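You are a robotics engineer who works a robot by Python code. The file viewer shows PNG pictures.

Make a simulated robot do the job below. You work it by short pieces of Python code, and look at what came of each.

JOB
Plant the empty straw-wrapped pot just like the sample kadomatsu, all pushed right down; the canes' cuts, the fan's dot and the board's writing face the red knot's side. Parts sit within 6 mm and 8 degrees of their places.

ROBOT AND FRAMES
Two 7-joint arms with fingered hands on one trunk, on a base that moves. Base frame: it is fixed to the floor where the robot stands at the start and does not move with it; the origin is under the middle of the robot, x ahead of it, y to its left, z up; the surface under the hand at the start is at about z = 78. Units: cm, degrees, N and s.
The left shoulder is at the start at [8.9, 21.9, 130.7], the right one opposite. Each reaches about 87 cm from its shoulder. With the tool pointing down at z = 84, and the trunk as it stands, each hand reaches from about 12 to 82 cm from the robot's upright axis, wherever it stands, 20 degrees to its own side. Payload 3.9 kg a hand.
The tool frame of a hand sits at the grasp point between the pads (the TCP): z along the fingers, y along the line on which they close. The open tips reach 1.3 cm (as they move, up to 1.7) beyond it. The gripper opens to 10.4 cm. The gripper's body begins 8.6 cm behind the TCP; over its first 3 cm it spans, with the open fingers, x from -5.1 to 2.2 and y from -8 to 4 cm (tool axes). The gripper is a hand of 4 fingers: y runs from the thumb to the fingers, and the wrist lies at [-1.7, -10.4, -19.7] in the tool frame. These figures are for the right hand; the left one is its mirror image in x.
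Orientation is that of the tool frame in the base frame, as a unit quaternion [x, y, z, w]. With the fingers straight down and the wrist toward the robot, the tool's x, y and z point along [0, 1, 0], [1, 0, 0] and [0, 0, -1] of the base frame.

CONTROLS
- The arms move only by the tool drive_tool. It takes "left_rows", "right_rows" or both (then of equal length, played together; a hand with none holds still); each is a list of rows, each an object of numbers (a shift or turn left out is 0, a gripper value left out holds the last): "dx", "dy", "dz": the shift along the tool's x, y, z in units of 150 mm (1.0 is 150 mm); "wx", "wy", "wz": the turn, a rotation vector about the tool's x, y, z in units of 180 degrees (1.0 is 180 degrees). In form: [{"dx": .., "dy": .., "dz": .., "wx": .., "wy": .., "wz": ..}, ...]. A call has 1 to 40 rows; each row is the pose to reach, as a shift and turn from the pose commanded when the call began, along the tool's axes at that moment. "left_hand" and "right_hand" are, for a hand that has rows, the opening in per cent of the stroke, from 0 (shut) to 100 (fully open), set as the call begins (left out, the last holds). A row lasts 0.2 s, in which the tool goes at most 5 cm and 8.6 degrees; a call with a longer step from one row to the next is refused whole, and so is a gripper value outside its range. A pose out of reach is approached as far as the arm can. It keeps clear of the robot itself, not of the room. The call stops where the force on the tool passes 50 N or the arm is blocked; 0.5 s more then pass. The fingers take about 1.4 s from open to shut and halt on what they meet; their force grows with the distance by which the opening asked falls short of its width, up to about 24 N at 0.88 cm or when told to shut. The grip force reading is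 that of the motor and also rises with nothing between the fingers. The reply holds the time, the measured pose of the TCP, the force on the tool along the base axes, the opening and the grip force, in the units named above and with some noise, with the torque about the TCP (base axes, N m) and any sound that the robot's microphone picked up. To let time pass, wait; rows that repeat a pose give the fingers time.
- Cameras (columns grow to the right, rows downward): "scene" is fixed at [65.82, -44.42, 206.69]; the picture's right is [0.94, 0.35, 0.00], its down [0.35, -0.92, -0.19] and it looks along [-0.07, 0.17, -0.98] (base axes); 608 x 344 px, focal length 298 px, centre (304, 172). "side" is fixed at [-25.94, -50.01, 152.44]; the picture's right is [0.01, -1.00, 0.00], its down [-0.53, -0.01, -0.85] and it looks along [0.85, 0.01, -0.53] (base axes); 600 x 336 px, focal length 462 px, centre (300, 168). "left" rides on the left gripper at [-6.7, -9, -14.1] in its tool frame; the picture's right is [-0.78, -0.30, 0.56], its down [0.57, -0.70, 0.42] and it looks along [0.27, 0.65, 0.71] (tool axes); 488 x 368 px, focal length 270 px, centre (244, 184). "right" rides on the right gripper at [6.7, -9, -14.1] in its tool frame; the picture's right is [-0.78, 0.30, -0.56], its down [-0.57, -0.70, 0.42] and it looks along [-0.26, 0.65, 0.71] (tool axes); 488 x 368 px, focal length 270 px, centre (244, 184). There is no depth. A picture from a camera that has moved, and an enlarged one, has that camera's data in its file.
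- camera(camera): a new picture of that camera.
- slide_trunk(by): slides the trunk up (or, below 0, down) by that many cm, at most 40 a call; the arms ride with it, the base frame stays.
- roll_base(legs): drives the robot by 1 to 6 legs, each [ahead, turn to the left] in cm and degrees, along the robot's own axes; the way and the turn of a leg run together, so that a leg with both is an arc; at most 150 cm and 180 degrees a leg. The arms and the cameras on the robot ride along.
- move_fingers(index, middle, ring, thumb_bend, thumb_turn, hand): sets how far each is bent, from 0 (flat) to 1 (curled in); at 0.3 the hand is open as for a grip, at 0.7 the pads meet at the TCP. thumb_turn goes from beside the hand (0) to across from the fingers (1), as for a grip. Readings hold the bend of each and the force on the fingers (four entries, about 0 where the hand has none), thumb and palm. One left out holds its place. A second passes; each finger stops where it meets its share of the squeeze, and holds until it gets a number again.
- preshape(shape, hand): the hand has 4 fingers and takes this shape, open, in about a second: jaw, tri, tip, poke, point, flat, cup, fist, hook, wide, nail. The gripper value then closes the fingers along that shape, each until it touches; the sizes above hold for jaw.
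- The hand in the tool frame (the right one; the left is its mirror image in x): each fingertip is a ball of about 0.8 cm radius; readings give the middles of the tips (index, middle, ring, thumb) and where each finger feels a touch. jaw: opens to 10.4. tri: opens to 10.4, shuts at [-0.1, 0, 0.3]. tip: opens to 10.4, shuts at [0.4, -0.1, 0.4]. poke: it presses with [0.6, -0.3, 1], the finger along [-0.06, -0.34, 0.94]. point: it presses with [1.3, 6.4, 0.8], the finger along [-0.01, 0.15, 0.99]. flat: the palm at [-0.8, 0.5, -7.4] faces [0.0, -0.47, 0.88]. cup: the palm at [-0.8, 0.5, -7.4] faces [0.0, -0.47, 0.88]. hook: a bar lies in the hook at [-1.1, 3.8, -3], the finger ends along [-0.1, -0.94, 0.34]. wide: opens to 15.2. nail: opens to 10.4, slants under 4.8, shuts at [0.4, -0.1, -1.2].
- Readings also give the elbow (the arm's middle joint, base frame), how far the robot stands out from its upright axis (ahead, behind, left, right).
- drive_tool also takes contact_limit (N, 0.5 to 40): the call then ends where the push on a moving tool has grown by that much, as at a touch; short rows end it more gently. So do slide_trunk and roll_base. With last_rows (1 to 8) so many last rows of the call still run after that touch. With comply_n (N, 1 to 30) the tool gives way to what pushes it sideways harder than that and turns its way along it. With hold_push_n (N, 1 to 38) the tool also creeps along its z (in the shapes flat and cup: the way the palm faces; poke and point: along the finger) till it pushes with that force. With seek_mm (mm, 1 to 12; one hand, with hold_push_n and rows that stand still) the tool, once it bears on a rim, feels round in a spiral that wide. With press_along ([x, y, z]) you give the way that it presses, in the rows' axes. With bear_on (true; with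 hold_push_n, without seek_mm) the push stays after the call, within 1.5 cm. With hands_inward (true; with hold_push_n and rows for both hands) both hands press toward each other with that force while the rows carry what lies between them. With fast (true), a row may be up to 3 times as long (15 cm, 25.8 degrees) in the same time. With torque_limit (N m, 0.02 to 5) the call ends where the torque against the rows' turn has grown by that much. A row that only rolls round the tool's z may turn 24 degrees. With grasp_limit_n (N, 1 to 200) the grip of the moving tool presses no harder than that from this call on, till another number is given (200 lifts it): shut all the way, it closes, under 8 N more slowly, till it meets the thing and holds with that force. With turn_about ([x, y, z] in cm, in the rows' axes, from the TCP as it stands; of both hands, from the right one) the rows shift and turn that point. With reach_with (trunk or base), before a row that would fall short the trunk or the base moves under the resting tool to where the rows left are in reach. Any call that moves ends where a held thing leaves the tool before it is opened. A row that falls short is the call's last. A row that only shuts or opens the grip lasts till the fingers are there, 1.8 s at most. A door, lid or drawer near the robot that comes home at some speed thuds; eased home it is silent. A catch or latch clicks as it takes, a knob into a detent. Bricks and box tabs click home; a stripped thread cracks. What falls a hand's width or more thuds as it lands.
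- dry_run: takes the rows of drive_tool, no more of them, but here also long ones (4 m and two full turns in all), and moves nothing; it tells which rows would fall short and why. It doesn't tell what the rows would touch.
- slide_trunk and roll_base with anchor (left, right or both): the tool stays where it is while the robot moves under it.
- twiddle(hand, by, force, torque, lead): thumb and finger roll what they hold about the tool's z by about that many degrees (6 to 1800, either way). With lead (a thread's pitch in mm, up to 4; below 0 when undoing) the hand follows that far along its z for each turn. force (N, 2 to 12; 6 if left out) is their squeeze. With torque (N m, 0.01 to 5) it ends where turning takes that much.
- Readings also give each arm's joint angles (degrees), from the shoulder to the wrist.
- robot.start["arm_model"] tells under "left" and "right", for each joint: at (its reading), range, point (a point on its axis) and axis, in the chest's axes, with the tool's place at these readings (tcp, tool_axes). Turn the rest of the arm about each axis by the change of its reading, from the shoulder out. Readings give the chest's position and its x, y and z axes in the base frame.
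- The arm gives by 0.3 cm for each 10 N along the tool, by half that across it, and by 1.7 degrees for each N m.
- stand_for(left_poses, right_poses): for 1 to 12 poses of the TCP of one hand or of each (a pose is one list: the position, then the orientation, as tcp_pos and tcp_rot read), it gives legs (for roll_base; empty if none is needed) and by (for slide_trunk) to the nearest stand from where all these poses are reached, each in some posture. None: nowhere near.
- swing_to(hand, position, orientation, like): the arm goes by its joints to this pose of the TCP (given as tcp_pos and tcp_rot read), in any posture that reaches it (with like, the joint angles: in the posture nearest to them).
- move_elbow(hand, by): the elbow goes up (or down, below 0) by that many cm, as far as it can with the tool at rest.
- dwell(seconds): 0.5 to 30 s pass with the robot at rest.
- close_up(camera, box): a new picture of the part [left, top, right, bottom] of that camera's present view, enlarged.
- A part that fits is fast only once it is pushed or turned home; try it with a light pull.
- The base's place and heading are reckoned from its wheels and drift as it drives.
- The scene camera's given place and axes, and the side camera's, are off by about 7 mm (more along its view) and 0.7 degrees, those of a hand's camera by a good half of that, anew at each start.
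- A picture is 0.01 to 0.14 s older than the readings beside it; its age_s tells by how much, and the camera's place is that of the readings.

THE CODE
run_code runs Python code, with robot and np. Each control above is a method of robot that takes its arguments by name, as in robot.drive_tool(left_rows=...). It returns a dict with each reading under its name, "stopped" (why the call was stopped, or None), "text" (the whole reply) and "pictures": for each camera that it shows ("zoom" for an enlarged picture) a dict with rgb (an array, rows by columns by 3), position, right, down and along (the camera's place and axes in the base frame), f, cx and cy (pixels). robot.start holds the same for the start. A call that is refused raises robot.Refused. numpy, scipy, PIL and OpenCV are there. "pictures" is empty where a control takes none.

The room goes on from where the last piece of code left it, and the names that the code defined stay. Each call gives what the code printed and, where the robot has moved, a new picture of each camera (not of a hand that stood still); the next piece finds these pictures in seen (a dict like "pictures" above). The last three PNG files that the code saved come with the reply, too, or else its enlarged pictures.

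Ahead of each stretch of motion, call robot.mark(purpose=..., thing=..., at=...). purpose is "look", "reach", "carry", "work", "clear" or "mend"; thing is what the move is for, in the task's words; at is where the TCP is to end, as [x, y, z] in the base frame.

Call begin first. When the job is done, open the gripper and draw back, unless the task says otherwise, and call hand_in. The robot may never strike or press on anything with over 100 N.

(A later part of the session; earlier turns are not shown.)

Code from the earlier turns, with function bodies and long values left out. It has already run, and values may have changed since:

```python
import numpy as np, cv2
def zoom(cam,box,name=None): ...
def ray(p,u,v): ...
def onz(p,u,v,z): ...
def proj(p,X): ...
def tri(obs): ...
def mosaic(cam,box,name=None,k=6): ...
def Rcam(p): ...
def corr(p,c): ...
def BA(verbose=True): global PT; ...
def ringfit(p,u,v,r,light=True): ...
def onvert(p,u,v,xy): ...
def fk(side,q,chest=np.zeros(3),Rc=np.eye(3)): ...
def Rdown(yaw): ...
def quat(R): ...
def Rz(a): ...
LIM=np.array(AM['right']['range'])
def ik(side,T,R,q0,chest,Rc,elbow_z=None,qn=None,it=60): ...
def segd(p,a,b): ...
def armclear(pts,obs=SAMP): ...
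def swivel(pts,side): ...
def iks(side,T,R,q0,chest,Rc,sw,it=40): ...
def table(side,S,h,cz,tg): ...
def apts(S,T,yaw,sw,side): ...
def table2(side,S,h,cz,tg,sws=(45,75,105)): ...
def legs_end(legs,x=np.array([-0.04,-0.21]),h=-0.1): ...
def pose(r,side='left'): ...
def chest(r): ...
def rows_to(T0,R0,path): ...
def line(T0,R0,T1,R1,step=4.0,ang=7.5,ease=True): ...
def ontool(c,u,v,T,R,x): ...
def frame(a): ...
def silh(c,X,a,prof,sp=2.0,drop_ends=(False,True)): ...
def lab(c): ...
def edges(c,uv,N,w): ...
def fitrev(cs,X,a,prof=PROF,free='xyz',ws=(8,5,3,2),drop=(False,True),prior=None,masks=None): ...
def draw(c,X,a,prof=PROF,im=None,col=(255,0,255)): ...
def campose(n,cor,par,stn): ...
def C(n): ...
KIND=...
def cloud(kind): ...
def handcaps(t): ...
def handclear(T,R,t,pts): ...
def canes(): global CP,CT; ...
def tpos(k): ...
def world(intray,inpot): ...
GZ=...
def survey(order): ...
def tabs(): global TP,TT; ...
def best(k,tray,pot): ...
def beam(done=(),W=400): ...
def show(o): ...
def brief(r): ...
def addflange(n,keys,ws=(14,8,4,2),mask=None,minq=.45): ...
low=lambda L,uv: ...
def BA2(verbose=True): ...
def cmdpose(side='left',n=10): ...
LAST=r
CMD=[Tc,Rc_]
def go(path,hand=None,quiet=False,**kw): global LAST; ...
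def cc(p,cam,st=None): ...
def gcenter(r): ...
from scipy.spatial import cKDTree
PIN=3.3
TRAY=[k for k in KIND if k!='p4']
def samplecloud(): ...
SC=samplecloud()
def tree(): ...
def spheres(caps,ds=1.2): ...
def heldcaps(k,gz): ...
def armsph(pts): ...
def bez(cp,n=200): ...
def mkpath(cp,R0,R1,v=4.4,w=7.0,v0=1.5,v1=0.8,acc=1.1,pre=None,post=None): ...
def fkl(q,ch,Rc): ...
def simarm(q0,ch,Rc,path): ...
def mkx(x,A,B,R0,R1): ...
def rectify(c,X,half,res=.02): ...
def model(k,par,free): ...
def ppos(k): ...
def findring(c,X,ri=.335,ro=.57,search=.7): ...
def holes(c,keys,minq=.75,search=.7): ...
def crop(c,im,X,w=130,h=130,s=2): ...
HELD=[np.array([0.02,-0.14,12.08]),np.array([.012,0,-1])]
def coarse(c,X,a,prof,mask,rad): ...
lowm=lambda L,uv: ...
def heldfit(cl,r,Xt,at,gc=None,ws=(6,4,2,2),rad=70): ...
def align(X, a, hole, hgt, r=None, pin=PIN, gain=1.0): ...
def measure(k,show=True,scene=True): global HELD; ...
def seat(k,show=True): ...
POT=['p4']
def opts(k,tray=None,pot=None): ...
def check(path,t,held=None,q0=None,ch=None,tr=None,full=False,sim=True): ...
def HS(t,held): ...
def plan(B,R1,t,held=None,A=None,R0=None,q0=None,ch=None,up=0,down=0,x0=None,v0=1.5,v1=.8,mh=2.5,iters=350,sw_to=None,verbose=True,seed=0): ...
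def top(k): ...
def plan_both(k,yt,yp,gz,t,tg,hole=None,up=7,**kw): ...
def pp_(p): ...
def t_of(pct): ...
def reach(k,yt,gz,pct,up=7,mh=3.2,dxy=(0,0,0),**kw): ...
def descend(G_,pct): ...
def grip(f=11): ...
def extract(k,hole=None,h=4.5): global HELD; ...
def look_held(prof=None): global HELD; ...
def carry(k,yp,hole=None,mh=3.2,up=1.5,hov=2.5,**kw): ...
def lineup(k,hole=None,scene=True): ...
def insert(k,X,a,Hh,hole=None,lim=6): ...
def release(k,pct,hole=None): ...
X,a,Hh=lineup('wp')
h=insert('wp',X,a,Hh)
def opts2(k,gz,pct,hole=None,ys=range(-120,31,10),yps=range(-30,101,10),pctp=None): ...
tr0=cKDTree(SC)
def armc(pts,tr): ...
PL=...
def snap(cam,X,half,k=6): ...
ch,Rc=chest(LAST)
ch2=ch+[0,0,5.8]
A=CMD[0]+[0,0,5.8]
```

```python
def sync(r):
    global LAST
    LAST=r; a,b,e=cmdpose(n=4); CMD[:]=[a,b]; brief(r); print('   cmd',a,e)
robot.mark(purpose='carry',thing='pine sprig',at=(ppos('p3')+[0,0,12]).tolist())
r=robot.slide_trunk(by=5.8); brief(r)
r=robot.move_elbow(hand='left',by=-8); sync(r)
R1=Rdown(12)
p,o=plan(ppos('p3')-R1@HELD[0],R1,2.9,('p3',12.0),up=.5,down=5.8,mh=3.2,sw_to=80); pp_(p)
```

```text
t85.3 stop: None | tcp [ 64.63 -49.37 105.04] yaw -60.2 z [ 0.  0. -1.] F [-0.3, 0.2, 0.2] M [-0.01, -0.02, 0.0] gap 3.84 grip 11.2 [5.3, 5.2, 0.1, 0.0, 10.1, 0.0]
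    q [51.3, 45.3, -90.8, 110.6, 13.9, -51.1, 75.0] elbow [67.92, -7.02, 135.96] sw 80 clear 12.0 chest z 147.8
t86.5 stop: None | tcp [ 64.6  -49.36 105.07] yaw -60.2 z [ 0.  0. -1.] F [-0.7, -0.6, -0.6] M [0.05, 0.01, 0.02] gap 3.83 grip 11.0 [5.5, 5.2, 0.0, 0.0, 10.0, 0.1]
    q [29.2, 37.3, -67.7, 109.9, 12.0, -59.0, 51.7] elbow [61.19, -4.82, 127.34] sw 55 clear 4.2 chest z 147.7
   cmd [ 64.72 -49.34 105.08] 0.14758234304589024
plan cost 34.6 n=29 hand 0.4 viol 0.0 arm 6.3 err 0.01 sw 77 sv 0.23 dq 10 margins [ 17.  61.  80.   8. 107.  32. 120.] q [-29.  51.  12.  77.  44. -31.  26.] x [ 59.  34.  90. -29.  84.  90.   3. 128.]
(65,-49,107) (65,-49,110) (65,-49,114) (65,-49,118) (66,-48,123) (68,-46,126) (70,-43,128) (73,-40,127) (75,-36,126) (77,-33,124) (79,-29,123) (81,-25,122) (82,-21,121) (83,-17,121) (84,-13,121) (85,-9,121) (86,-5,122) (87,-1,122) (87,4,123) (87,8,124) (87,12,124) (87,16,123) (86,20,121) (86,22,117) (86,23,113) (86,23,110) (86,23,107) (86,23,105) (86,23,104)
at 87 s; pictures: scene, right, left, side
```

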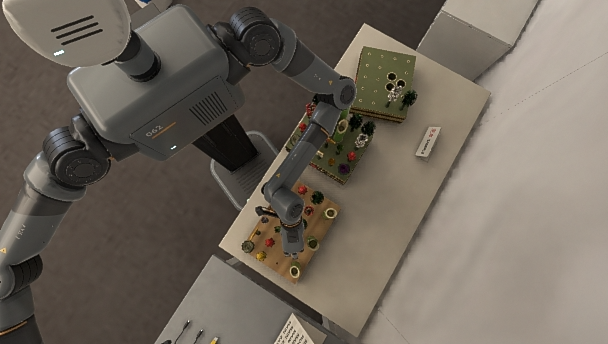

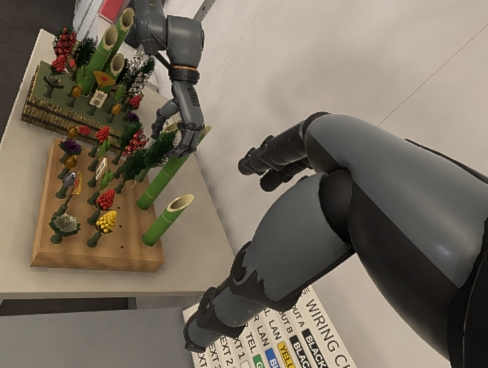

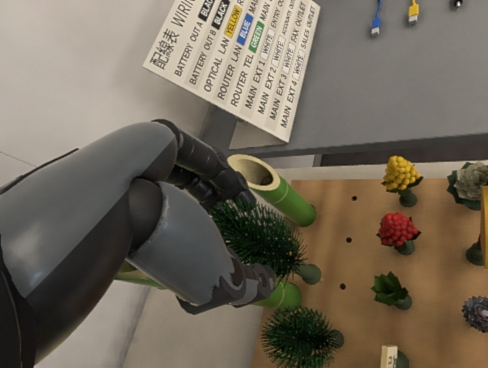

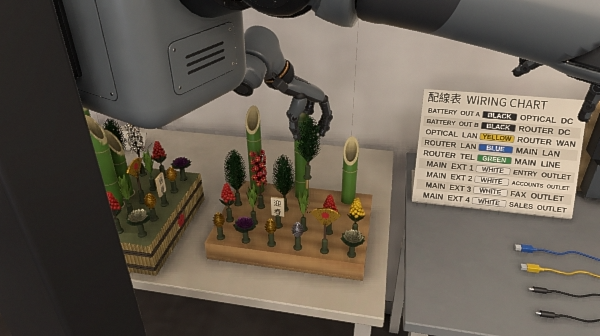

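```python
def run(p):
    d=robot.dry_run(left_rows=rows_to(*CMD,p))['text'].split('\n')[0]; assert d.startswith('every'),d
    r=go(p); assert r['stopped'] is None
run(p)
X,a,Hh=lineup('p3')
h=insert('p3',X,a,Hh)
if h<.15: release('p3',56)
```

```text
t92.8 stop: None | tcp [ 85.96  23.43 104.38] yaw 11.7 z [ 0.  0. -1.] F [0.6, 0.5, -0.4] M [0.04, 0.0, 0.0] gap 3.8 grip 11.1 [5.5, 4.9, 0.1, 0.0, 9.9, 0.0]
    q [-34.0, 52.4, 20.5, 86.4, 45.9, -38.4, 24.8] elbow [42.08, 16.76, 133.61] sw 75 clear 16.0 chest z 147.7
     ["left joints allow a turn about the tool's z of: [70.0, -140.0]"]
  tool [-0.1  -0.22 12.13] tilt [0.4 0.8] q 0.88 tip-hole [ 0.3  -0.47  2.42] hole-model [-0.04 -0.08  0.  ] 0.98 gc [0.09 0.01 0.37]
t93.5 stop: None | tcp [ 85.54  23.64 103.23] yaw 12.2 z [ 0.01  0.01 -1.  ] F [0.2, 0.6, -0.6] M [-0.01, 0.01, 0.01] gap 3.8 grip 11.0 [5.7, 5.0, 0.0, 0.0, 10.0, 0.0]
    q [-33.5, 50.7, 19.6, 85.4, 43.2, -37.0, 25.6] elbow [41.91, 16.47, 132.87] sw 74 clear 15.3 chest z 147.7
     ["left joints allow a turn about the tool's z of: [70.0, -140.0]"]
  tool [ 0.12 -0.28 12.13] tilt [0.1 0.1] q 0.89 tip-hole [-0.17 -0.07  1.27] hole-model [0.   0.07 0.  ] 0.91 gc [0.09 0.01 0.37]
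  scene-left [ 0.2  -0.14  0.  ] [0.5411764705882353]
    cmd [85.46 23.72 98.4 ] 0.11
t96.7 stop: stopped in row 11 (left hand): the force on the tool changed by as much as was asked; the commanded pose now lies on the row's line, as far along as the tool got | tcp [85.5  23.76 98.62] yaw 12.2 z [ 0.01  0.01 -1.  ] F [0.6, -0.9, 2.7] M [0.01, 0.0, 0.02] gap 3.8 grip 11.4 [5.9, 5.5, 0.0, 0.0, 10.5, 0.0]
    q [-28.0, 48.2, 15.0, 77.4, 41.6, -32.3, 23.1] elbow [43.24, 14.74, 131.34] sw 72 clear 13.1 chest z 147.7
     ["left joints allow a turn about the tool's z of: [10.0, -120.0]", "stopped in row 11 (left hand): the force on the tool changed by as much as was asked; the commanded pose now lies on the row's line, as far along as the tool got"]
  flange height by arm -0.04
t98.1 stop: None | tcp [85.44 23.72 98.34] yaw 12.2 z [ 0.01  0.01 -1.  ] F [0.3, 0.6, -0.3] M [0.0, -0.01, 0.0] gap 5.91 grip 0.1 [0.0, 0.0, 0.1, 0.0, 0.0, 0.0]
    q [-28.0, 48.2, 15.0, 77.2, 41.6, -32.2, 23.1] elbow [43.16, 14.65, 130.73] sw 72 clear 13.1 chest z 147.7
     ["left joints allow a turn about the tool's z of: [10.0, -120.0]"]
  seat p3 height -0.05 q 0.78 xy-fit [-0.02 -0.04]
at 98 s; pictures: scene, left, side, crop.png, seat.png
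```

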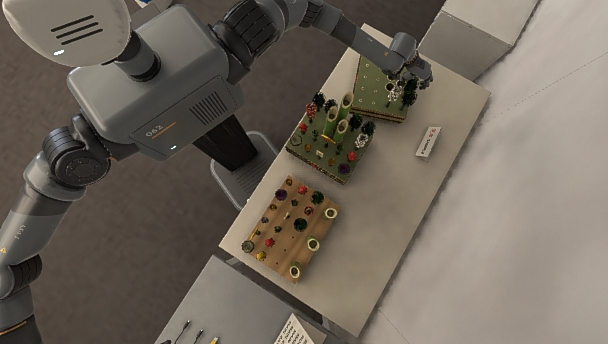

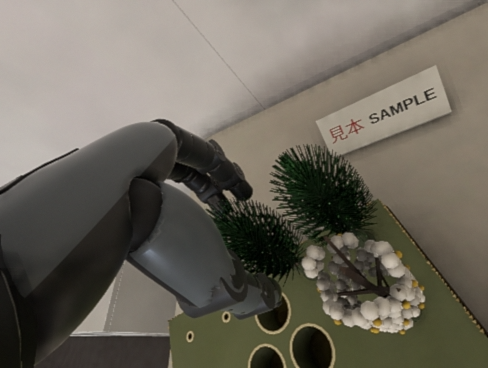

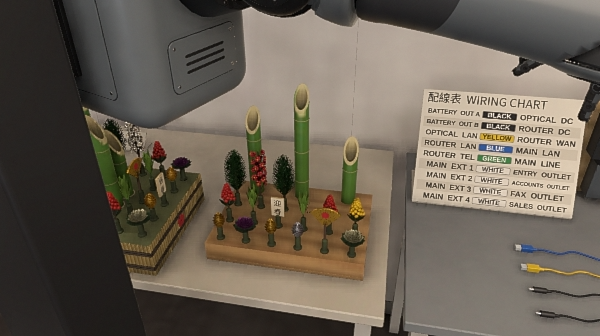

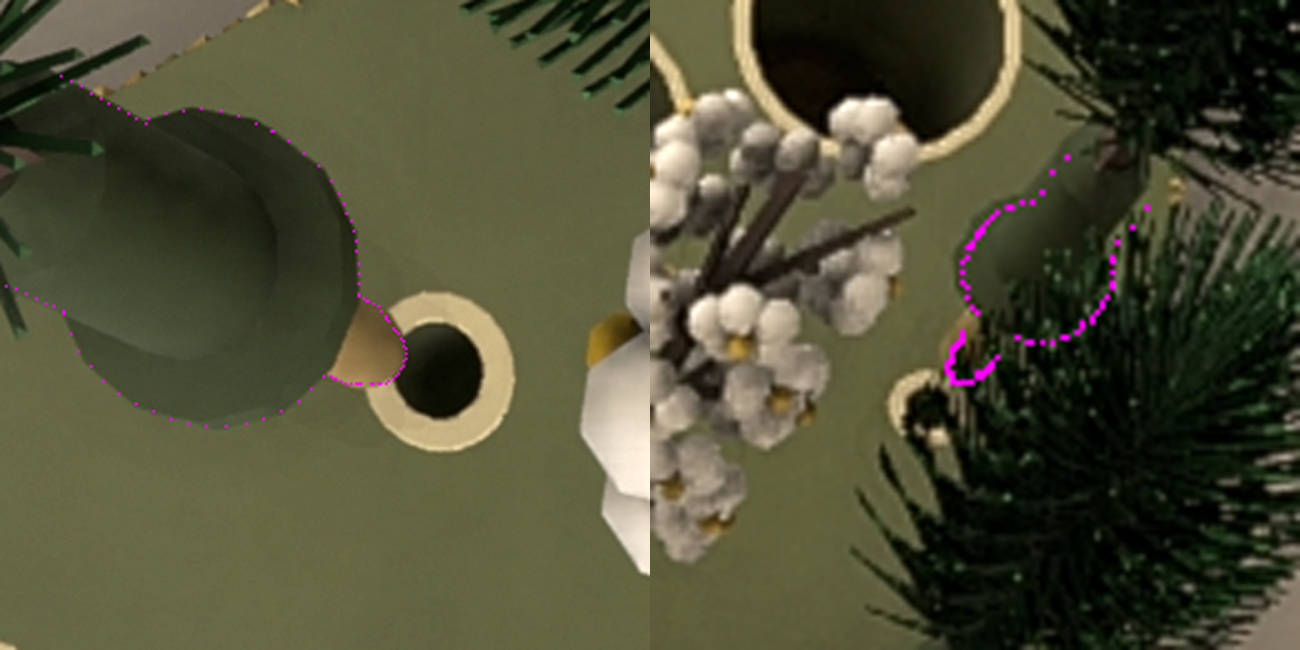

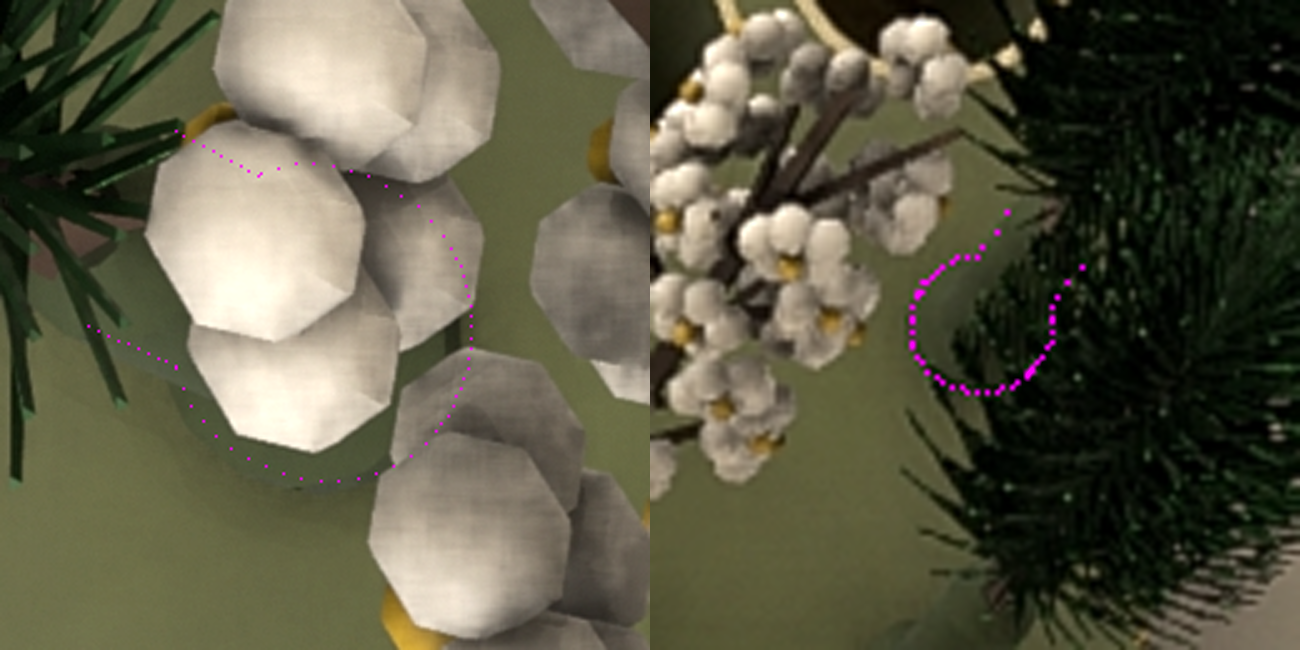

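```python
def vis(hole,gz,yaw,pot=None,pin=PIN):
    w=world([],POT if pot is None else pot); m=9
    for h in(2.5,1.1):
        T=ppos(hole)+[0,0,gz+pin+h]; c=T+Rdown(yaw)@[-6.7,-9,-14.1]
        for X in (ppos(hole),ppos(hole)+[0,0,h+pin]):
            d=(c-X)/np.linalg.norm(c-X); v=w-X; s=v@d; dist=np.linalg.norm(v-np.outer(s,d),axis=1); m=min(m,dist[s>0].min() if (s>0).any() else 9)
    return m
def opts2(k,gz,pct,hole=None,ys=range(-120,31,10),yps=range(-40,101,10),pctp=None):
    hole=hole or k; t=t_of(pct)
    w=world([j for j in TRAY if j!=k],[]); w=w[np.linalg.norm(w[:,:2]-tpos(k)[:2],axis=1)<24]
    print(k,'tray',' '.join('%d:%.1f'%(y,min(handclear(tpos(k)+[0,0,gz+h],Rdown(y),t,w) for h in(0,2,5))) for y in ys))
    w=world([],POT); t=t_of(pctp or pct)
    print(hole,'pot ',' '.join('%d:%.1f/v%.1f'%(y,min(handclear(ppos(hole)+[0,0,gz+h],Rdown(y),t,w) for h in(0,2,5)),vis(hole,gz,y)) for y in yps))
opts2('p2',12,55); opts2('p1',12,55); opts2('rp',12.5,50); opts2('b1',7.8,45)
```

```text
p2 tray -120:-0.3 -110:-0.8 -100:-1.0 -90:-0.8 -80:-0.3 -70:0.2 -60:-0.1 -50:-0.5 -40:-0.5 -30:0.0 -20:0.3 -10:0.1 0:0.0 10:-0.3 20:-0.7 30:-0.9
p2 pot  -40:4.5/v9.0 -30:4.9/v9.0 -20:5.5/v8.8 -10:6.1/v8.4 0:6.8/v7.7 10:7.4/v6.9 20:7.8/v6.1 30:7.2/v5.3 40:6.5/v4.6 50:5.9/v4.1 60:5.3/v3.8 70:4.8/v3.9 80:4.4/v4.2 90:4.1/v4.7 100:4.0/v5.5
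p1 tray -120:-0.6 -110:-0.6 -100:-0.8 -90:-0.7 -80:-0.8 -70:-0.6 -60:-0.2 -50:-0.5 -40:-0.4 -30:0.1 -20:0.7 -10:0.8 0:1.0 10:1.4 20:1.8 30:1.4
p1 pot  -40:10.0/v9.0 -30:10.4/v9.0 -20:10.9/v9.0 -10:11.5/v9.0 0:12.1/v9.0 10:12.7/v9.0 20:13.0/v9.0 30:12.4/v9.0 40:11.5/v9.0 50:10.7/v9.0 60:10.2/v9.0 70:10.2/v9.0 80:9.8/v9.0 90:9.6/v9.0 100:9.5/v9.0
rp tray -120:-0.6 -110:-0.7 -100:-0.9 -90:-0.6 -80:-0.7 -70:-0.6 -60:-0.2 -50:0.3 -40:0.4 -30:0.4 -20:0.4 -10:-0.1 0:-0.4 10:-0.2 20:0.2 30:-0.0
rp pot  -40:10.8/v9.0 -30:11.0/v9.0 -20:11.2/v9.0 -10:11.6/v9.0 0:12.1/v9.0 10:12.6/v9.0 20:13.2/v9.0 30:13.8/v9.0 40:14.0/v9.0 50:13.2/v9.0 60:12.4/v9.0 70:11.5/v9.0 80:11.0/v9.0 90:11.1/v9.0 100:11.0/v9.0
b1 tray -120:-0.6 -110:-0.6 -100:-0.3 -90:-0.0 -80:-0.3 -70:-0.8 -60:-0.9 -50:-0.8 -40:-0.9 -30:-0.9 -20:-0.7 -10:-0.7 0:-0.4 10:-0.5 20:-0.3 30:-0.1
b1 pot  -40:12.7/v9.0 -30:13.1/v9.0 -20:13.5/v9.0 -10:13.6/v9.0 0:13.9/v9.0 10:14.2/v9.0 20:14.7/v9.0 30:15.1/v9.0 40:13.7/v9.0 50:12.1/v9.0 60:10.8/v9.0 70:9.9/v9.0 80:9.6/v9.0 90:8.8/v9.0 100:8.5/v9.0
at 98 s; pictures: none, as the robot has not moved
```

```python
G_=reach('p1',10,12.0,56,up=7,sw_to=55)
descend(G_,56); grip(); extract('p1')
```

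```text
plan cost 26.4 n=22 hand 0.5 viol 0.0 arm 5.4 err 0.01 sw 46 sv 0.53 dq 11 margins [ 23.  61.  81.   9. 119.  16.  59.] q [ 10.  38. -66. 104. -11. -85. 113.] x [  4.  10.  80.  -5. 139.  95. -17. 118.]
(85,24,100) (85,24,103) (85,23,107) (85,20,111) (85,17,114) (85,14,116) (85,10,119) (85,6,120) (85,2,122) (84,-2,122) (84,-7,122) (83,-11,122) (82,-15,120) (80,-19,119) (78,-22,117) (76,-25,115) (74,-27,112) (71,-29,109) (69,-31,107) (68,-31,105) (68,-32,103) (68,-32,102)
t102.9 stop: None | tcp [ 67.74 -31.49 101.45] yaw 9.8 z [ 0. -0. -1.] F [-0.3, 0.3, -0.2] M [0.0, 0.0, -0.03] gap 5.91 grip 0.0 [0.0, 0.0, 0.0, 0.0, 0.0, 0.1]
    q [7.8, 40.1, -60.7, 115.3, -10.2, -92.9, 106.2] elbow [53.77, 2.57, 124.71] sw 43 clear 4.3 chest z 147.7
     ["left joints allow a turn about the tool's z of: [360.0, -60.0]"]
t106.2 stop: None | tcp [ 67.68 -31.5   94.79] yaw 9.8 z [ 0. -0. -1.] F [-0.2, -0.6, 0.4] M [0.0, 0.03, 0.0] gap 5.91 grip 0.1 [0.0, 0.0, 0.0, 0.0, 0.1, 0.0]
    q [7.7, 37.0, -64.0, 103.2, -12.8, -84.2, 110.7] elbow [52.86, 1.47, 123.66] sw 43 clear 4.2 chest z 147.7
     ["left joints allow a turn about the tool's z of: [360.0, -80.0]"]
t107.9 stop: None | tcp [ 67.7  -31.48  94.8 ] yaw 9.8 z [ 0. -0. -1.] F [-0.2, 0.4, -0.1] M [-0.01, 0.0, 0.0] gap 3.95 grip 11.3 [5.0, 5.4, 0.0, 0.0, 9.8, 0.1]
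    q [7.7, 37.0, -64.0, 103.2, -12.8, -84.2, 110.7] elbow [52.86, 1.47, 123.66] sw 43 clear 4.2 chest z 147.7
     ["left joints allow a turn about the tool's z of: [360.0, -80.0]"]
  tips [[-0.94, 2.69, 0.35], [1.08, 2.69, 0.42], [2.94, -0.7, -6.09], [0.0, -3.08, 0.27]] touch [[-0.73, 2.07, 0.43], [0.94, 2.11, 0.43], None, [0.24, -2.39, 0.34]] (array([ 0.07, -0.11,  0.35]), np.float64(2.9737962472827535))
  held0 [-0.06 -0.01 11.95]
t110.1 stop: None | tcp [ 67.75 -31.43  99.42] yaw 9.8 z [ 0. -0. -1.] F [0.5, 0.3, -0.1] M [0.0, -0.01, -0.01] gap 3.94 grip 11.1 [4.9, 5.4, 0.1, 0.0, 9.8, 0.1]
    q [7.7, 39.6, -61.7, 112.1, -10.9, -90.3, 107.5] elbow [53.38, 2.65, 124.42] sw 44 clear 4.3 chest z 147.8
     ["left joints allow a turn about the tool's z of: [360.0, -60.0]"]
  left-cam tool [ 0.35 -0.05 11.95] [-0.01 -0.01 -1.  ] 0.91 | fixed [ 0.11 -0.06 11.87] [-0.01 -0.   -1.  ] [0.46 1.  ] gc [ 0.07 -0.11  0.35]
at 110 s; pictures: scene, left, side, held.png
```

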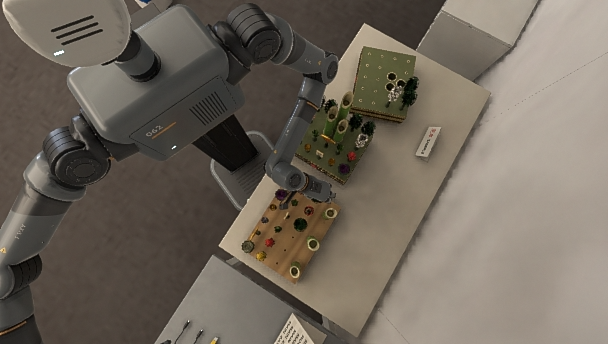

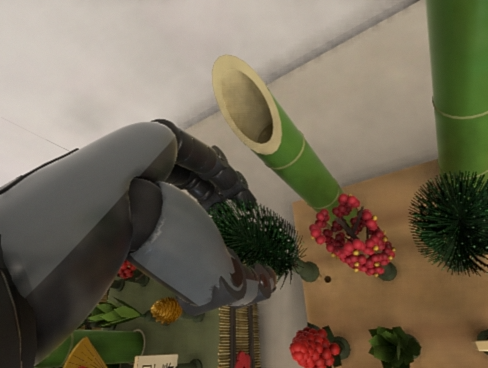

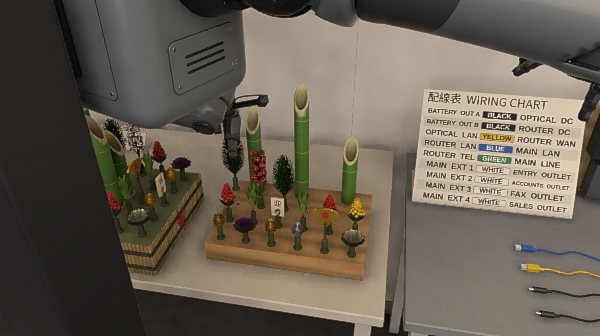

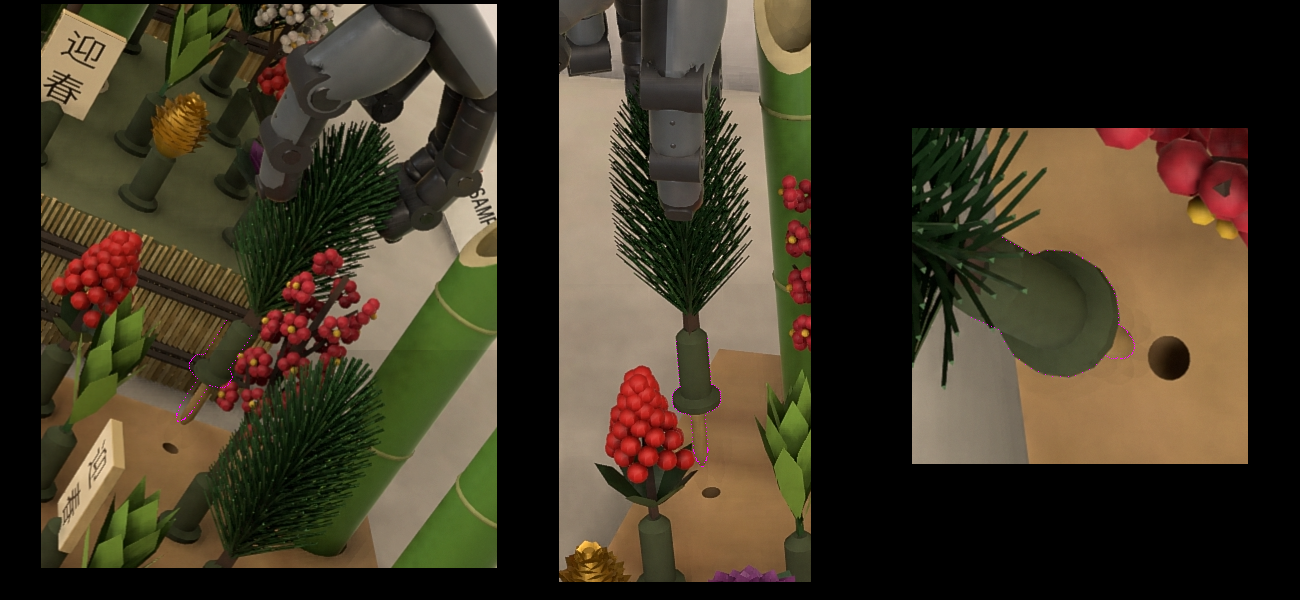

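```python
HELD=[np.array([.1,-.15,HELD[0][2]]),np.array([0,0,-1.])]
carry('p1',30,sw_to=80)
X,a,Hh=lineup('p1')
h=insert('p1',X,a,Hh)
if h<.15: release('p1',56)
```

```text
plan cost 31.7 n=25 hand 1.7 viol 0.0 arm 5.9 err 0.01 sw 79 sv 0.11 dq 9 margins [26. 63. 86.  9. 94. 15. 66.] q [-18.  59.  12.  43.  70. -27.   7.] x [ 22.  -0.  95.  -3. 106. 102.  24. 139.]
(68,-32,101) (68,-31,104) (69,-30,107) (71,-28,110) (73,-25,112) (76,-22,114) (78,-18,115) (80,-15,116) (82,-11,117) (84,-7,117) (86,-3,118) (88,1,119) (89,5,119) (90,9,119) (91,13,119) (91,17,119) (91,22,119) (90,26,117) (89,30,116) (88,33,114) (86,36,111) (85,38,109) (84,39,107) (83,40,105) (83,40,104)
t115.6 stop: None | tcp [ 82.75  40.38 104.22] yaw 29.7 z [ 0.  0. -1.] F [0.1, 0.6, 0.3] M [0.03, 0.0, 0.02] gap 3.96 grip 10.9 [4.6, 5.1, 0.0, 0.0, 9.1, 0.0]
    q [-29.7, 59.4, 21.6, 57.9, 62.8, -33.0, 16.4] elbow [45.86, 17.2, 135.65] sw 80 clear 21.7 chest z 147.8
     ["left joints allow a turn about the tool's z of: [0.0, -80.0]"]
  tool [ 0.4  -0.02 11.95] tilt [ 0.3 -0.9] q 0.86 tip-hole [-0.03  0.35  2.44] hole-model [0.13 0.05 0.  ] 0.99 gc [ 0.16 -0.12  0.36]
t116.4 stop: None | tcp [ 82.51  40.19 102.91] yaw 29.8 z [ 0.   -0.01 -1.  ] F [-0.7, -0.3, -0.1] M [-0.04, 0.0, 0.01] gap 3.82 grip 11.0 [4.8, 5.4, 0.1, 0.0, 9.6, 0.0]
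    q [-27.1, 58.9, 20.4, 54.8, 64.9, -32.4, 13.3] elbow [46.39, 16.87, 134.68] sw 79 clear 20.8 chest z 147.8
     ["left joints allow a turn about the tool's z of: [0.0, -80.0]"]
  tool [ 0.12  0.03 11.95] tilt [-0.3  1.7] q 0.87 tip-hole [ 0.08 -0.34  1.13] hole-model [0.11 0.   0.  ] 0.78 gc [ 0.16 -0.07  0.38]
  scene-left [-0.09 -0.07  0.  ] [0.8707865168539326]
    cmd [82.49 40.61 98.4 ] 0.1
t119.5 stop: stopped in row 11 (left hand): the force on the tool changed by as much as was asked; the commanded pose now lies on the row's line, as far along as the tool got | tcp [82.63 40.55 98.41] yaw 29.8 z [ 0.   -0.01 -1.  ] F [0.5, 0.2, 0.1] M [-0.04, -0.04, 0.02] gap 3.84 grip 11.4 [5.1, 6.1, 0.0, 0.0, 10.2, 0.1]
    q [-15.3, 57.3, 16.5, 39.3, 70.5, -29.4, 0.0] elbow [50.3, 13.97, 133.04] sw 71 clear 16.8 chest z 147.7
     ["left joints allow a turn about the tool's z of: [0.0, 0.0]", "stopped in row 11 (left hand): the force on the tool changed by as much as was asked; the commanded pose now lies on the row's line, as far along as the tool got"]
  flange height by arm -0.07
t120.8 stop: None | tcp [82.39 40.63 98.46] yaw 29.8 z [ 0.   -0.01 -1.  ] F [0.2, 1.0, 0.5] M [-0.02, 0.0, -0.04] gap 5.77 grip 0.0 [0.0, 0.1, 0.0, 0.1, 0.0, 0.0]
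    q [-15.6, 57.2, 16.5, 39.6, 70.4, -29.3, 0.2] elbow [50.14, 14.46, 132.99] sw 71 clear 16.9 chest z 147.7
     ["left joints allow a turn about the tool's z of: [0.0, 0.0]"]
  seat p1 height -0.03 q 0.96 xy-fit [-0.03 -0.01]
at 121 s; pictures: scene, left, side, crop.png, seat.png
```

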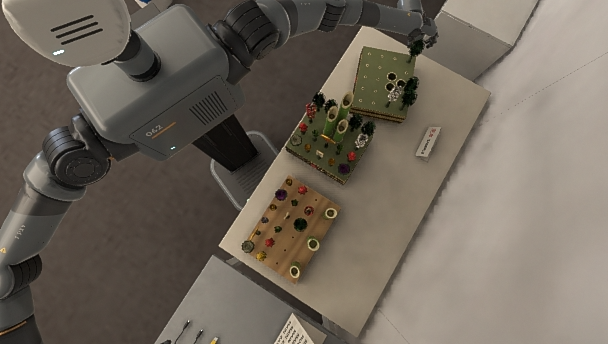

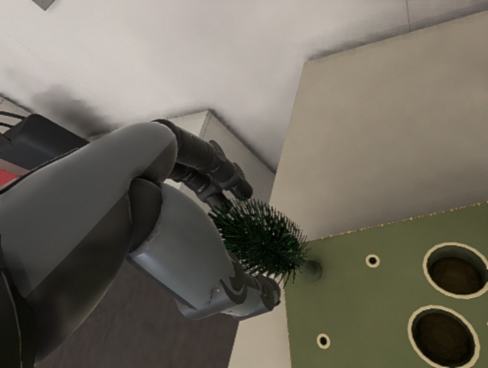

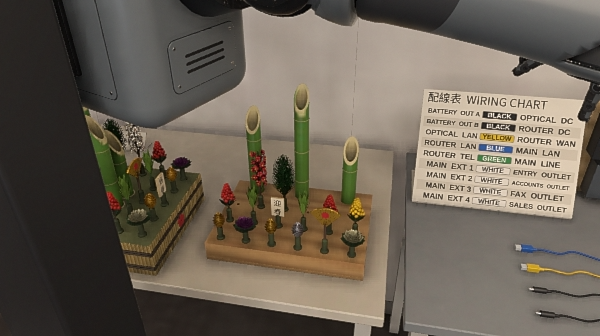

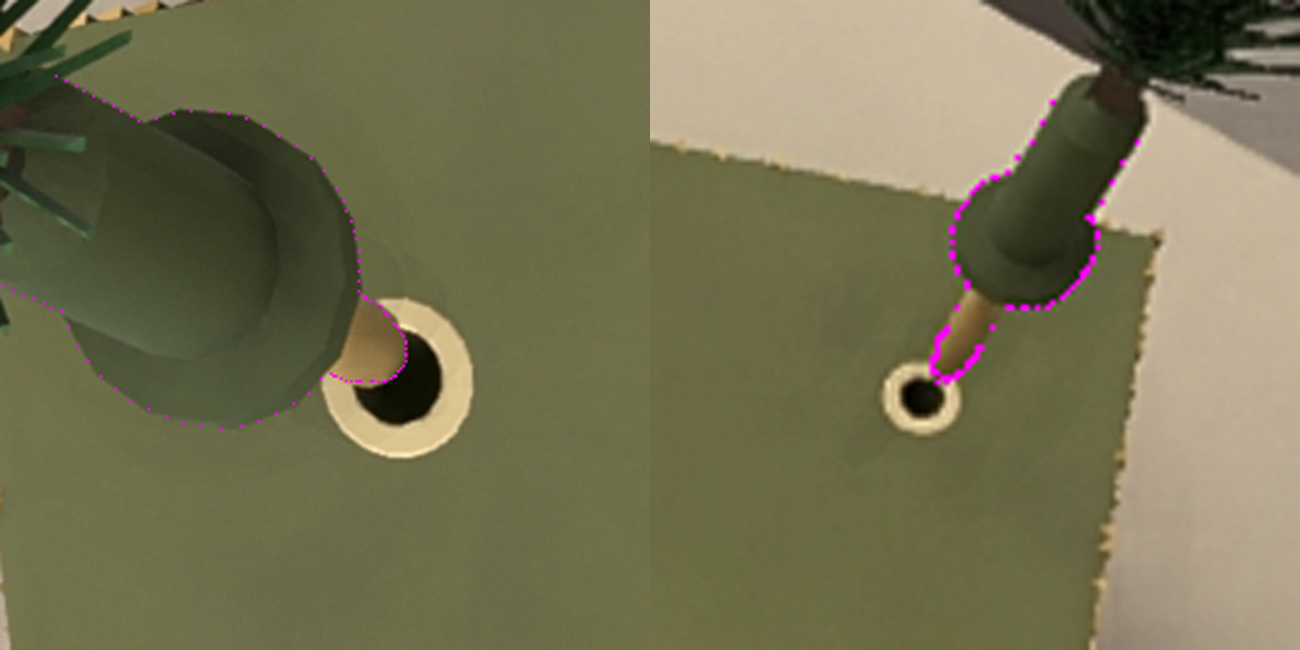

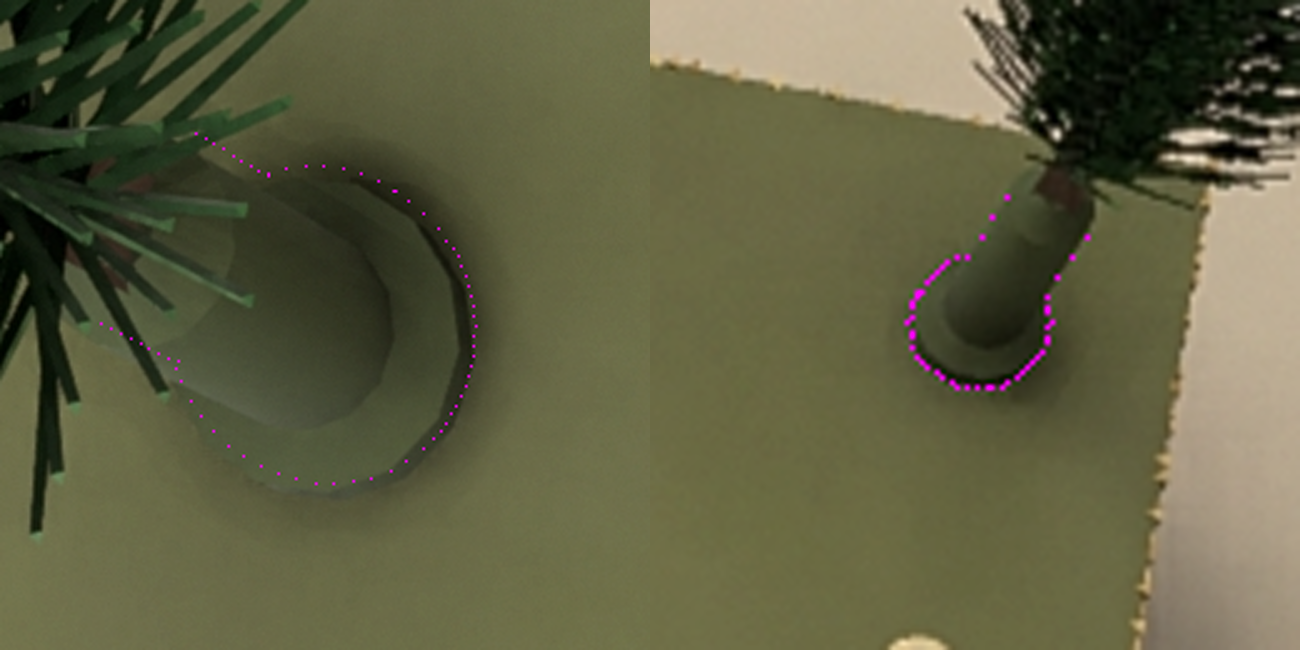

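```python
opts2('b1',7.5,44); opts2('g1',5.3,40); opts2('rp',12.5,48); opts2('wc',5.0,62)
```

```text
b1 tray -120:-0.7 -110:-0.6 -100:-0.3 -90:-0.0 -80:-0.1 -70:0.0 -60:0.5 -50:0.9 -40:1.5 -30:2.0 -20:1.8 -10:1.7 0:1.7 10:2.0 20:2.3 30:2.0
b1 pot  -40:4.3/v9.0 -30:4.4/v9.0 -20:4.1/v9.0 -10:3.8/v9.0 0:3.7/v9.0 10:4.0/v9.0 20:4.3/v9.0 30:4.8/v9.0 40:4.8/v9.0 50:5.1/v9.0 60:5.4/v9.0 70:5.8/v9.0 80:6.3/v9.0 90:6.8/v8.3 100:7.4/v7.3
g1 tray -120:-0.4 -110:-0.3 -100:-0.1 -90:-0.1 -80:-0.3 -70:-0.1 -60:0.0 -50:0.2 -40:0.1 -30:-0.2 -20:-0.3 -10:0.0 0:0.4 10:0.3 20:0.5 30:0.8
g1 pot  -40:10.8/v9.0 -30:10.7/v9.0 -20:10.7/v9.0 -10:10.9/v9.0 0:10.5/v9.0 10:10.3/v9.0 20:10.3/v9.0 30:10.5/v9.0 40:10.9/v9.0 50:11.4/v9.0 60:10.4/v9.0 70:8.6/v9.0 80:7.1/v9.0 90:6.2/v9.0 100:5.9/v9.0
rp tray -120:-0.7 -110:-0.7 -100:-0.8 -90:-0.6 -80:-0.7 -70:-0.6 -60:-0.1 -50:0.3 -40:0.4 -30:0.4 -20:0.5 -10:-0.1 0:-0.3 10:-0.2 20:0.4 30:0.8
rp pot  -40:-0.0/v4.2 -30:-0.3/v4.2 -20:-0.8/v4.2 -10:-0.7/v4.2 0:-0.7/v4.2 10:-0.8/v4.1 20:-0.6/v4.1 30:-0.7/v4.1 40:-0.6/v4.1 50:-0.1/v4.0 60:0.3/v3.9 70:1.0/v3.7 80:1.6/v3.4 90:2.2/v3.1 100:2.8/v2.5
wc tray -120:-0.7 -110:-1.3 -100:-1.5 -90:-1.3 -80:-0.7 -70:-0.1 -60:0.0 -50:0.2 -40:-0.4 -30:-0.8 -20:-0.8 -10:-0.8 0:-0.5 10:-0.6 20:-0.7 30:-0.7
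wc pot  -40:9.8/v9.0 -30:9.7/v9.0 -20:9.2/v9.0 -10:8.9/v9.0 0:8.8/v9.0 10:8.9/v9.0 20:9.3/v9.0 30:9.9/v9.0 40:10.1/v9.0 50:10.4/v9.0 60:10.8/v9.0 70:11.2/v9.0 80:10.4/v9.0 90:10.0/v9.0 100:9.9/v9.0
at 121 s; pictures: none, as the robot has not moved
```

```python
G_=reach('b1',-25,7.5,46,up=7,sw_to=50)
descend(G_,46); grip(); extract('b1')
```

```text
plan cost 31.6 n=26 hand 0.5 viol 0.0 arm 8.1 err 0.02 sw 41 sv 0.38 dq 12 margins [14. 64. 84.  9. 97. 44. 83.] q [ -5.  41. -63. 102. -28. -55.  89.] x [ -1.   4.  81.  -4. 129.  96. -29. 124.]
(82,41,100) (82,41,103) (82,39,107) (83,35,109) (83,31,111) (83,27,112) (83,23,114) (83,19,115) (83,15,116) (83,11,117) (83,6,118) (83,2,118) (83,-2,119) (83,-7,119) (82,-11,118) (81,-15,117) (79,-19,116) (77,-22,114) (75,-25,112) (72,-27,109) (69,-29,106) (66,-30,104) (64,-30,101) (63,-30,99) (62,-30,97) (61,-31,96)
t126.4 stop: None | tcp [ 61.22 -30.54  96.25] yaw -25.2 z [-0.  0. -1.] F [0.0, 0.4, -0.1] M [-0.01, 0.0, -0.01] gap 5.78 grip 0.2 [0.0, 0.0, 0.1, 0.0, 0.1, 0.0]
    q [-9.3, 43.4, -58.1, 115.0, -24.3, -61.5, 80.5] elbow [46.87, 8.2, 125.25] sw 38 clear 8.5 chest z 147.7
     ["left joints allow a turn about the tool's z of: [360.0, -100.0]"]
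t129.2 stop: None | tcp [ 61.17 -30.42  90.48] yaw -25.2 z [-0.  0. -1.] F [-0.9, 0.4, -0.5] M [0.03, -0.03, 0.01] gap 4.78 grip 0.0 [0.0, 0.0, 0.0, 0.0, 0.0, 0.1]
    q [-8.2, 39.2, -59.4, 102.3, -28.6, -54.0, 85.6] elbow [46.46, 6.54, 123.85] sw 37 clear 6.9 chest z 147.8
     ["left joints allow a turn about the tool's z of: [360.0, -100.0]"]
t131.3 stop: None | tcp [ 61.15 -30.4   90.51] yaw -25.2 z [-0.  0. -1.] F [0.7, 0.7, 0.7] M [-0.04, -0.02, 0.03] gap 2.38 grip 10.8 [5.5, 4.6, 0.0, 0.1, 9.6, 0.0]
    q [-8.2, 39.2, -59.4, 102.4, -28.6, -54.0, 85.6] elbow [46.46, 6.54, 123.85] sw 37 clear 7.0 chest z 147.8
     ["left joints allow a turn about the tool's z of: [360.0, -100.0]"]
  tips [[-0.8, 1.92, 0.33], [1.13, 1.94, 0.3], [2.99, -0.68, -6.15], [-0.02, -2.29, 0.32]] touch [[-0.71, 1.34, 0.59], [0.92, 1.41, 0.68], None, [0.19, -1.74, 0.51]] (array([ 0.19, -0.07,  0.32]), np.float64(2.224916783190601))
  held0 [-0.03  0.2   7.66]
t133.6 stop: None | tcp [ 61.32 -30.44  94.79] yaw -25.2 z [-0.  0. -1.] F [-0.8, -0.9, -0.6] M [0.0, -0.01, 0.02] gap 2.37 grip 10.8 [5.4, 4.2, 0.0, 0.0, 9.4, 0.0]
    q [-9.5, 42.1, -57.8, 111.9, -25.3, -59.4, 81.0] elbow [46.74, 8.01, 124.66] sw 37 clear 8.1 chest z 147.8
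     ["left joints allow a turn about the tool's z of: [360.0, -100.0]"]
  left-cam tool [ 0.13 -0.11  7.66] [ 0.    0.01 -1.  ] 0.82 | fixed [-0.11 -0.16  7.48] [-0.    0.01 -1.  ] [0.52 1.  ] gc [ 0.19 -0.07  0.32]
at 134 s; pictures: scene, left, side, held.png
```

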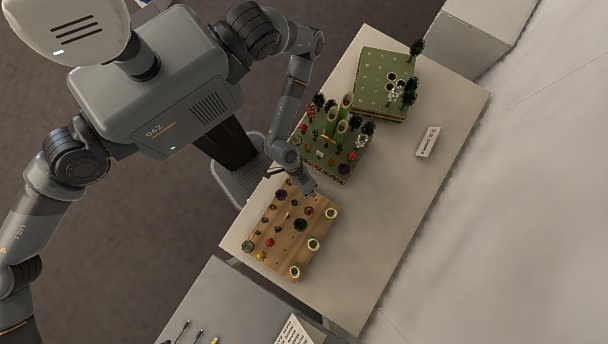

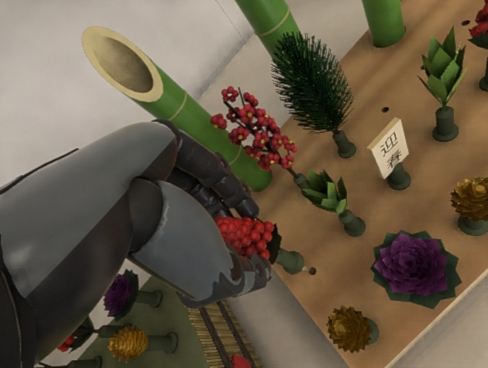

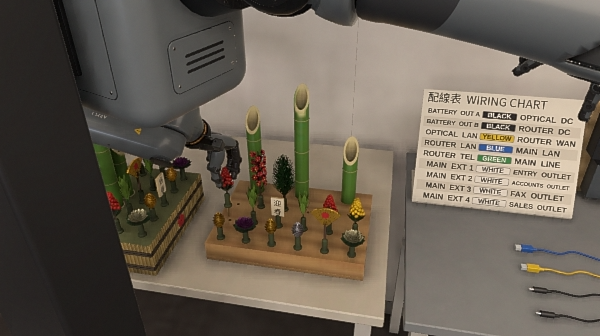

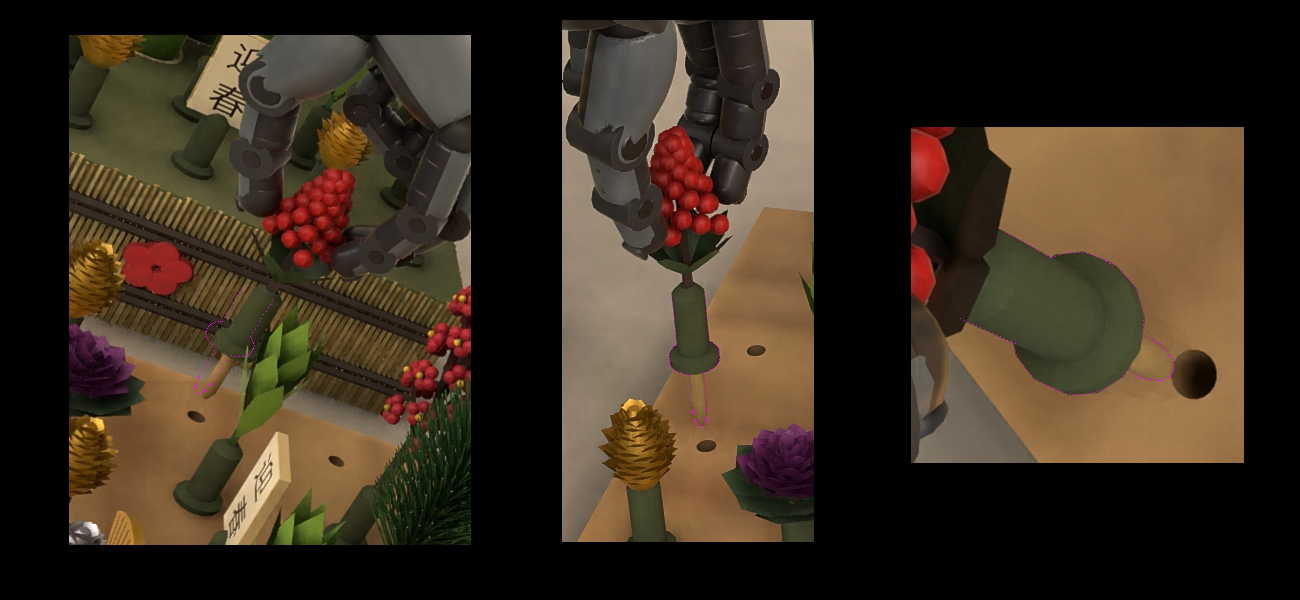

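```python
carry('b1',20,sw_to=85)
X,a,Hh=lineup('b1')
h=insert('b1',X,a,Hh)
if h<.2: release('b1',48)
```

```text
plan cost 31.7 n=27 hand 2.8 viol 0.0 arm 8.1 err 0.00 sw 83 sv 0.14 dq 10 margins [12. 66. 90.  8. 91. 41. 92.] q [-38.  44.  26.  63.  73. -25. -11.] x [  4.  -0.  96. -39. 128.  93.  14. 141.]
(61,-31,97) (63,-31,99) (65,-31,102) (68,-30,105) (71,-29,108) (73,-28,111) (76,-25,114) (78,-23,116) (80,-19,118) (82,-16,120) (83,-12,121) (84,-8,122) (84,-4,122) (84,1,122) (84,5,122) (83,9,121) (82,13,119) (81,17,118) (80,21,116) (79,24,114) (77,28,112) (76,31,109) (74,33,107) (73,36,104) (72,37,103) (71,38,101) (71,38,100)
t139.4 stop: None | tcp [ 70.89  38.13 100.02] yaw 19.8 z [-0.  0. -1.] F [0.1, -0.2, -0.4] M [-0.02, -0.03, 0.03] gap 2.23 grip 10.9 [5.5, 4.5, 0.1, 0.0, 9.3, 0.0]
    q [-43.9, 40.9, 35.7, 75.4, 65.2, -33.3, -5.1] elbow [35.03, 16.02, 132.87] sw 77 clear 24.8 chest z 147.8
     ["left joints allow a turn about the tool's z of: [50.0, -130.0]"]
  tool [0.3  0.01 7.66] tilt [-0.1 -0.6] q 0.91 tip-hole [-0.15  0.12  2.53] hole-model [0.1  0.11 0.  ] 0.98 gc [ 0.16 -0.15  0.3 ]
t140.2 stop: None | tcp [71.15 38.31 98.64] yaw 19.8 z [-0.   -0.01 -1.  ] F [0.8, -0.5, 0.5] M [0.0, 0.0, 0.0] gap 2.2 grip 10.7 [5.5, 4.5, 0.0, 0.1, 9.4, 0.0]
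    q [-41.6, 41.2, 34.7, 72.0, 67.0, -32.4, -7.7] elbow [35.83, 15.96, 132.34] sw 77 clear 24.1 chest z 147.9
     ["left joints allow a turn about the tool's z of: [40.0, -130.0]"]
  tool [ 0.17 -0.07  7.66] tilt [0.3 0.6] q 0.80 tip-hole [0.12 0.06 1.15] hole-model [0.05 0.08 0.  ] 0.97 gc [ 0.16 -0.15  0.3 ]
  scene-left [-0.01 -0.13 -0.  ] [0.8352941176470589]
    cmd [71.05 38.08 94.19] 0.09
t143.2 stop: stopped in row 11 (left hand): the force on the tool changed by as much as was asked; the commanded pose now lies on the row's line, as far along as the tool got | tcp [71.08 38.04 94.35] yaw 19.8 z [ 0.   -0.01 -1.  ] F [0.4, -0.2, 1.3] M [0.02, 0.02, -0.01] gap 2.24 grip 11.3 [5.3, 5.0, 0.0, 0.1, 9.6, 0.0]
    q [-35.3, 40.9, 31.9, 62.5, 70.5, -29.2, -15.4] elbow [38.31, 14.74, 130.55] sw 75 clear 21.9 chest z 147.8
     ["left joints allow a turn about the tool's z of: [0.0, 0.0]", "stopped in row 11 (left hand): the force on the tool changed by as much as was asked; the commanded pose now lies on the row's line, as far along as the tool got"]
  flange height by arm 0.16
t144.8 stop: None | tcp [71.02 38.06 94.26] yaw 19.8 z [ 0.   -0.01 -1.  ] F [-0.4, -0.7, -0.5] M [0.01, 0.02, 0.0] gap 5.04 grip 0.1 [0.1, 0.1, 0.1, 0.0, 0.0, 0.0]
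    q [-35.2, 40.8, 31.8, 62.4, 70.5, -29.1, -15.4] elbow [38.31, 14.74, 130.55] sw 75 clear 21.8 chest z 147.8
     ["left joints allow a turn about the tool's z of: [0.0, 0.0]"]
  seat b1 height -0.11 q 0.86 xy-fit [ 0.05 -0.08]
at 145 s; pictures: scene, left, side, crop.png, seat.png
```

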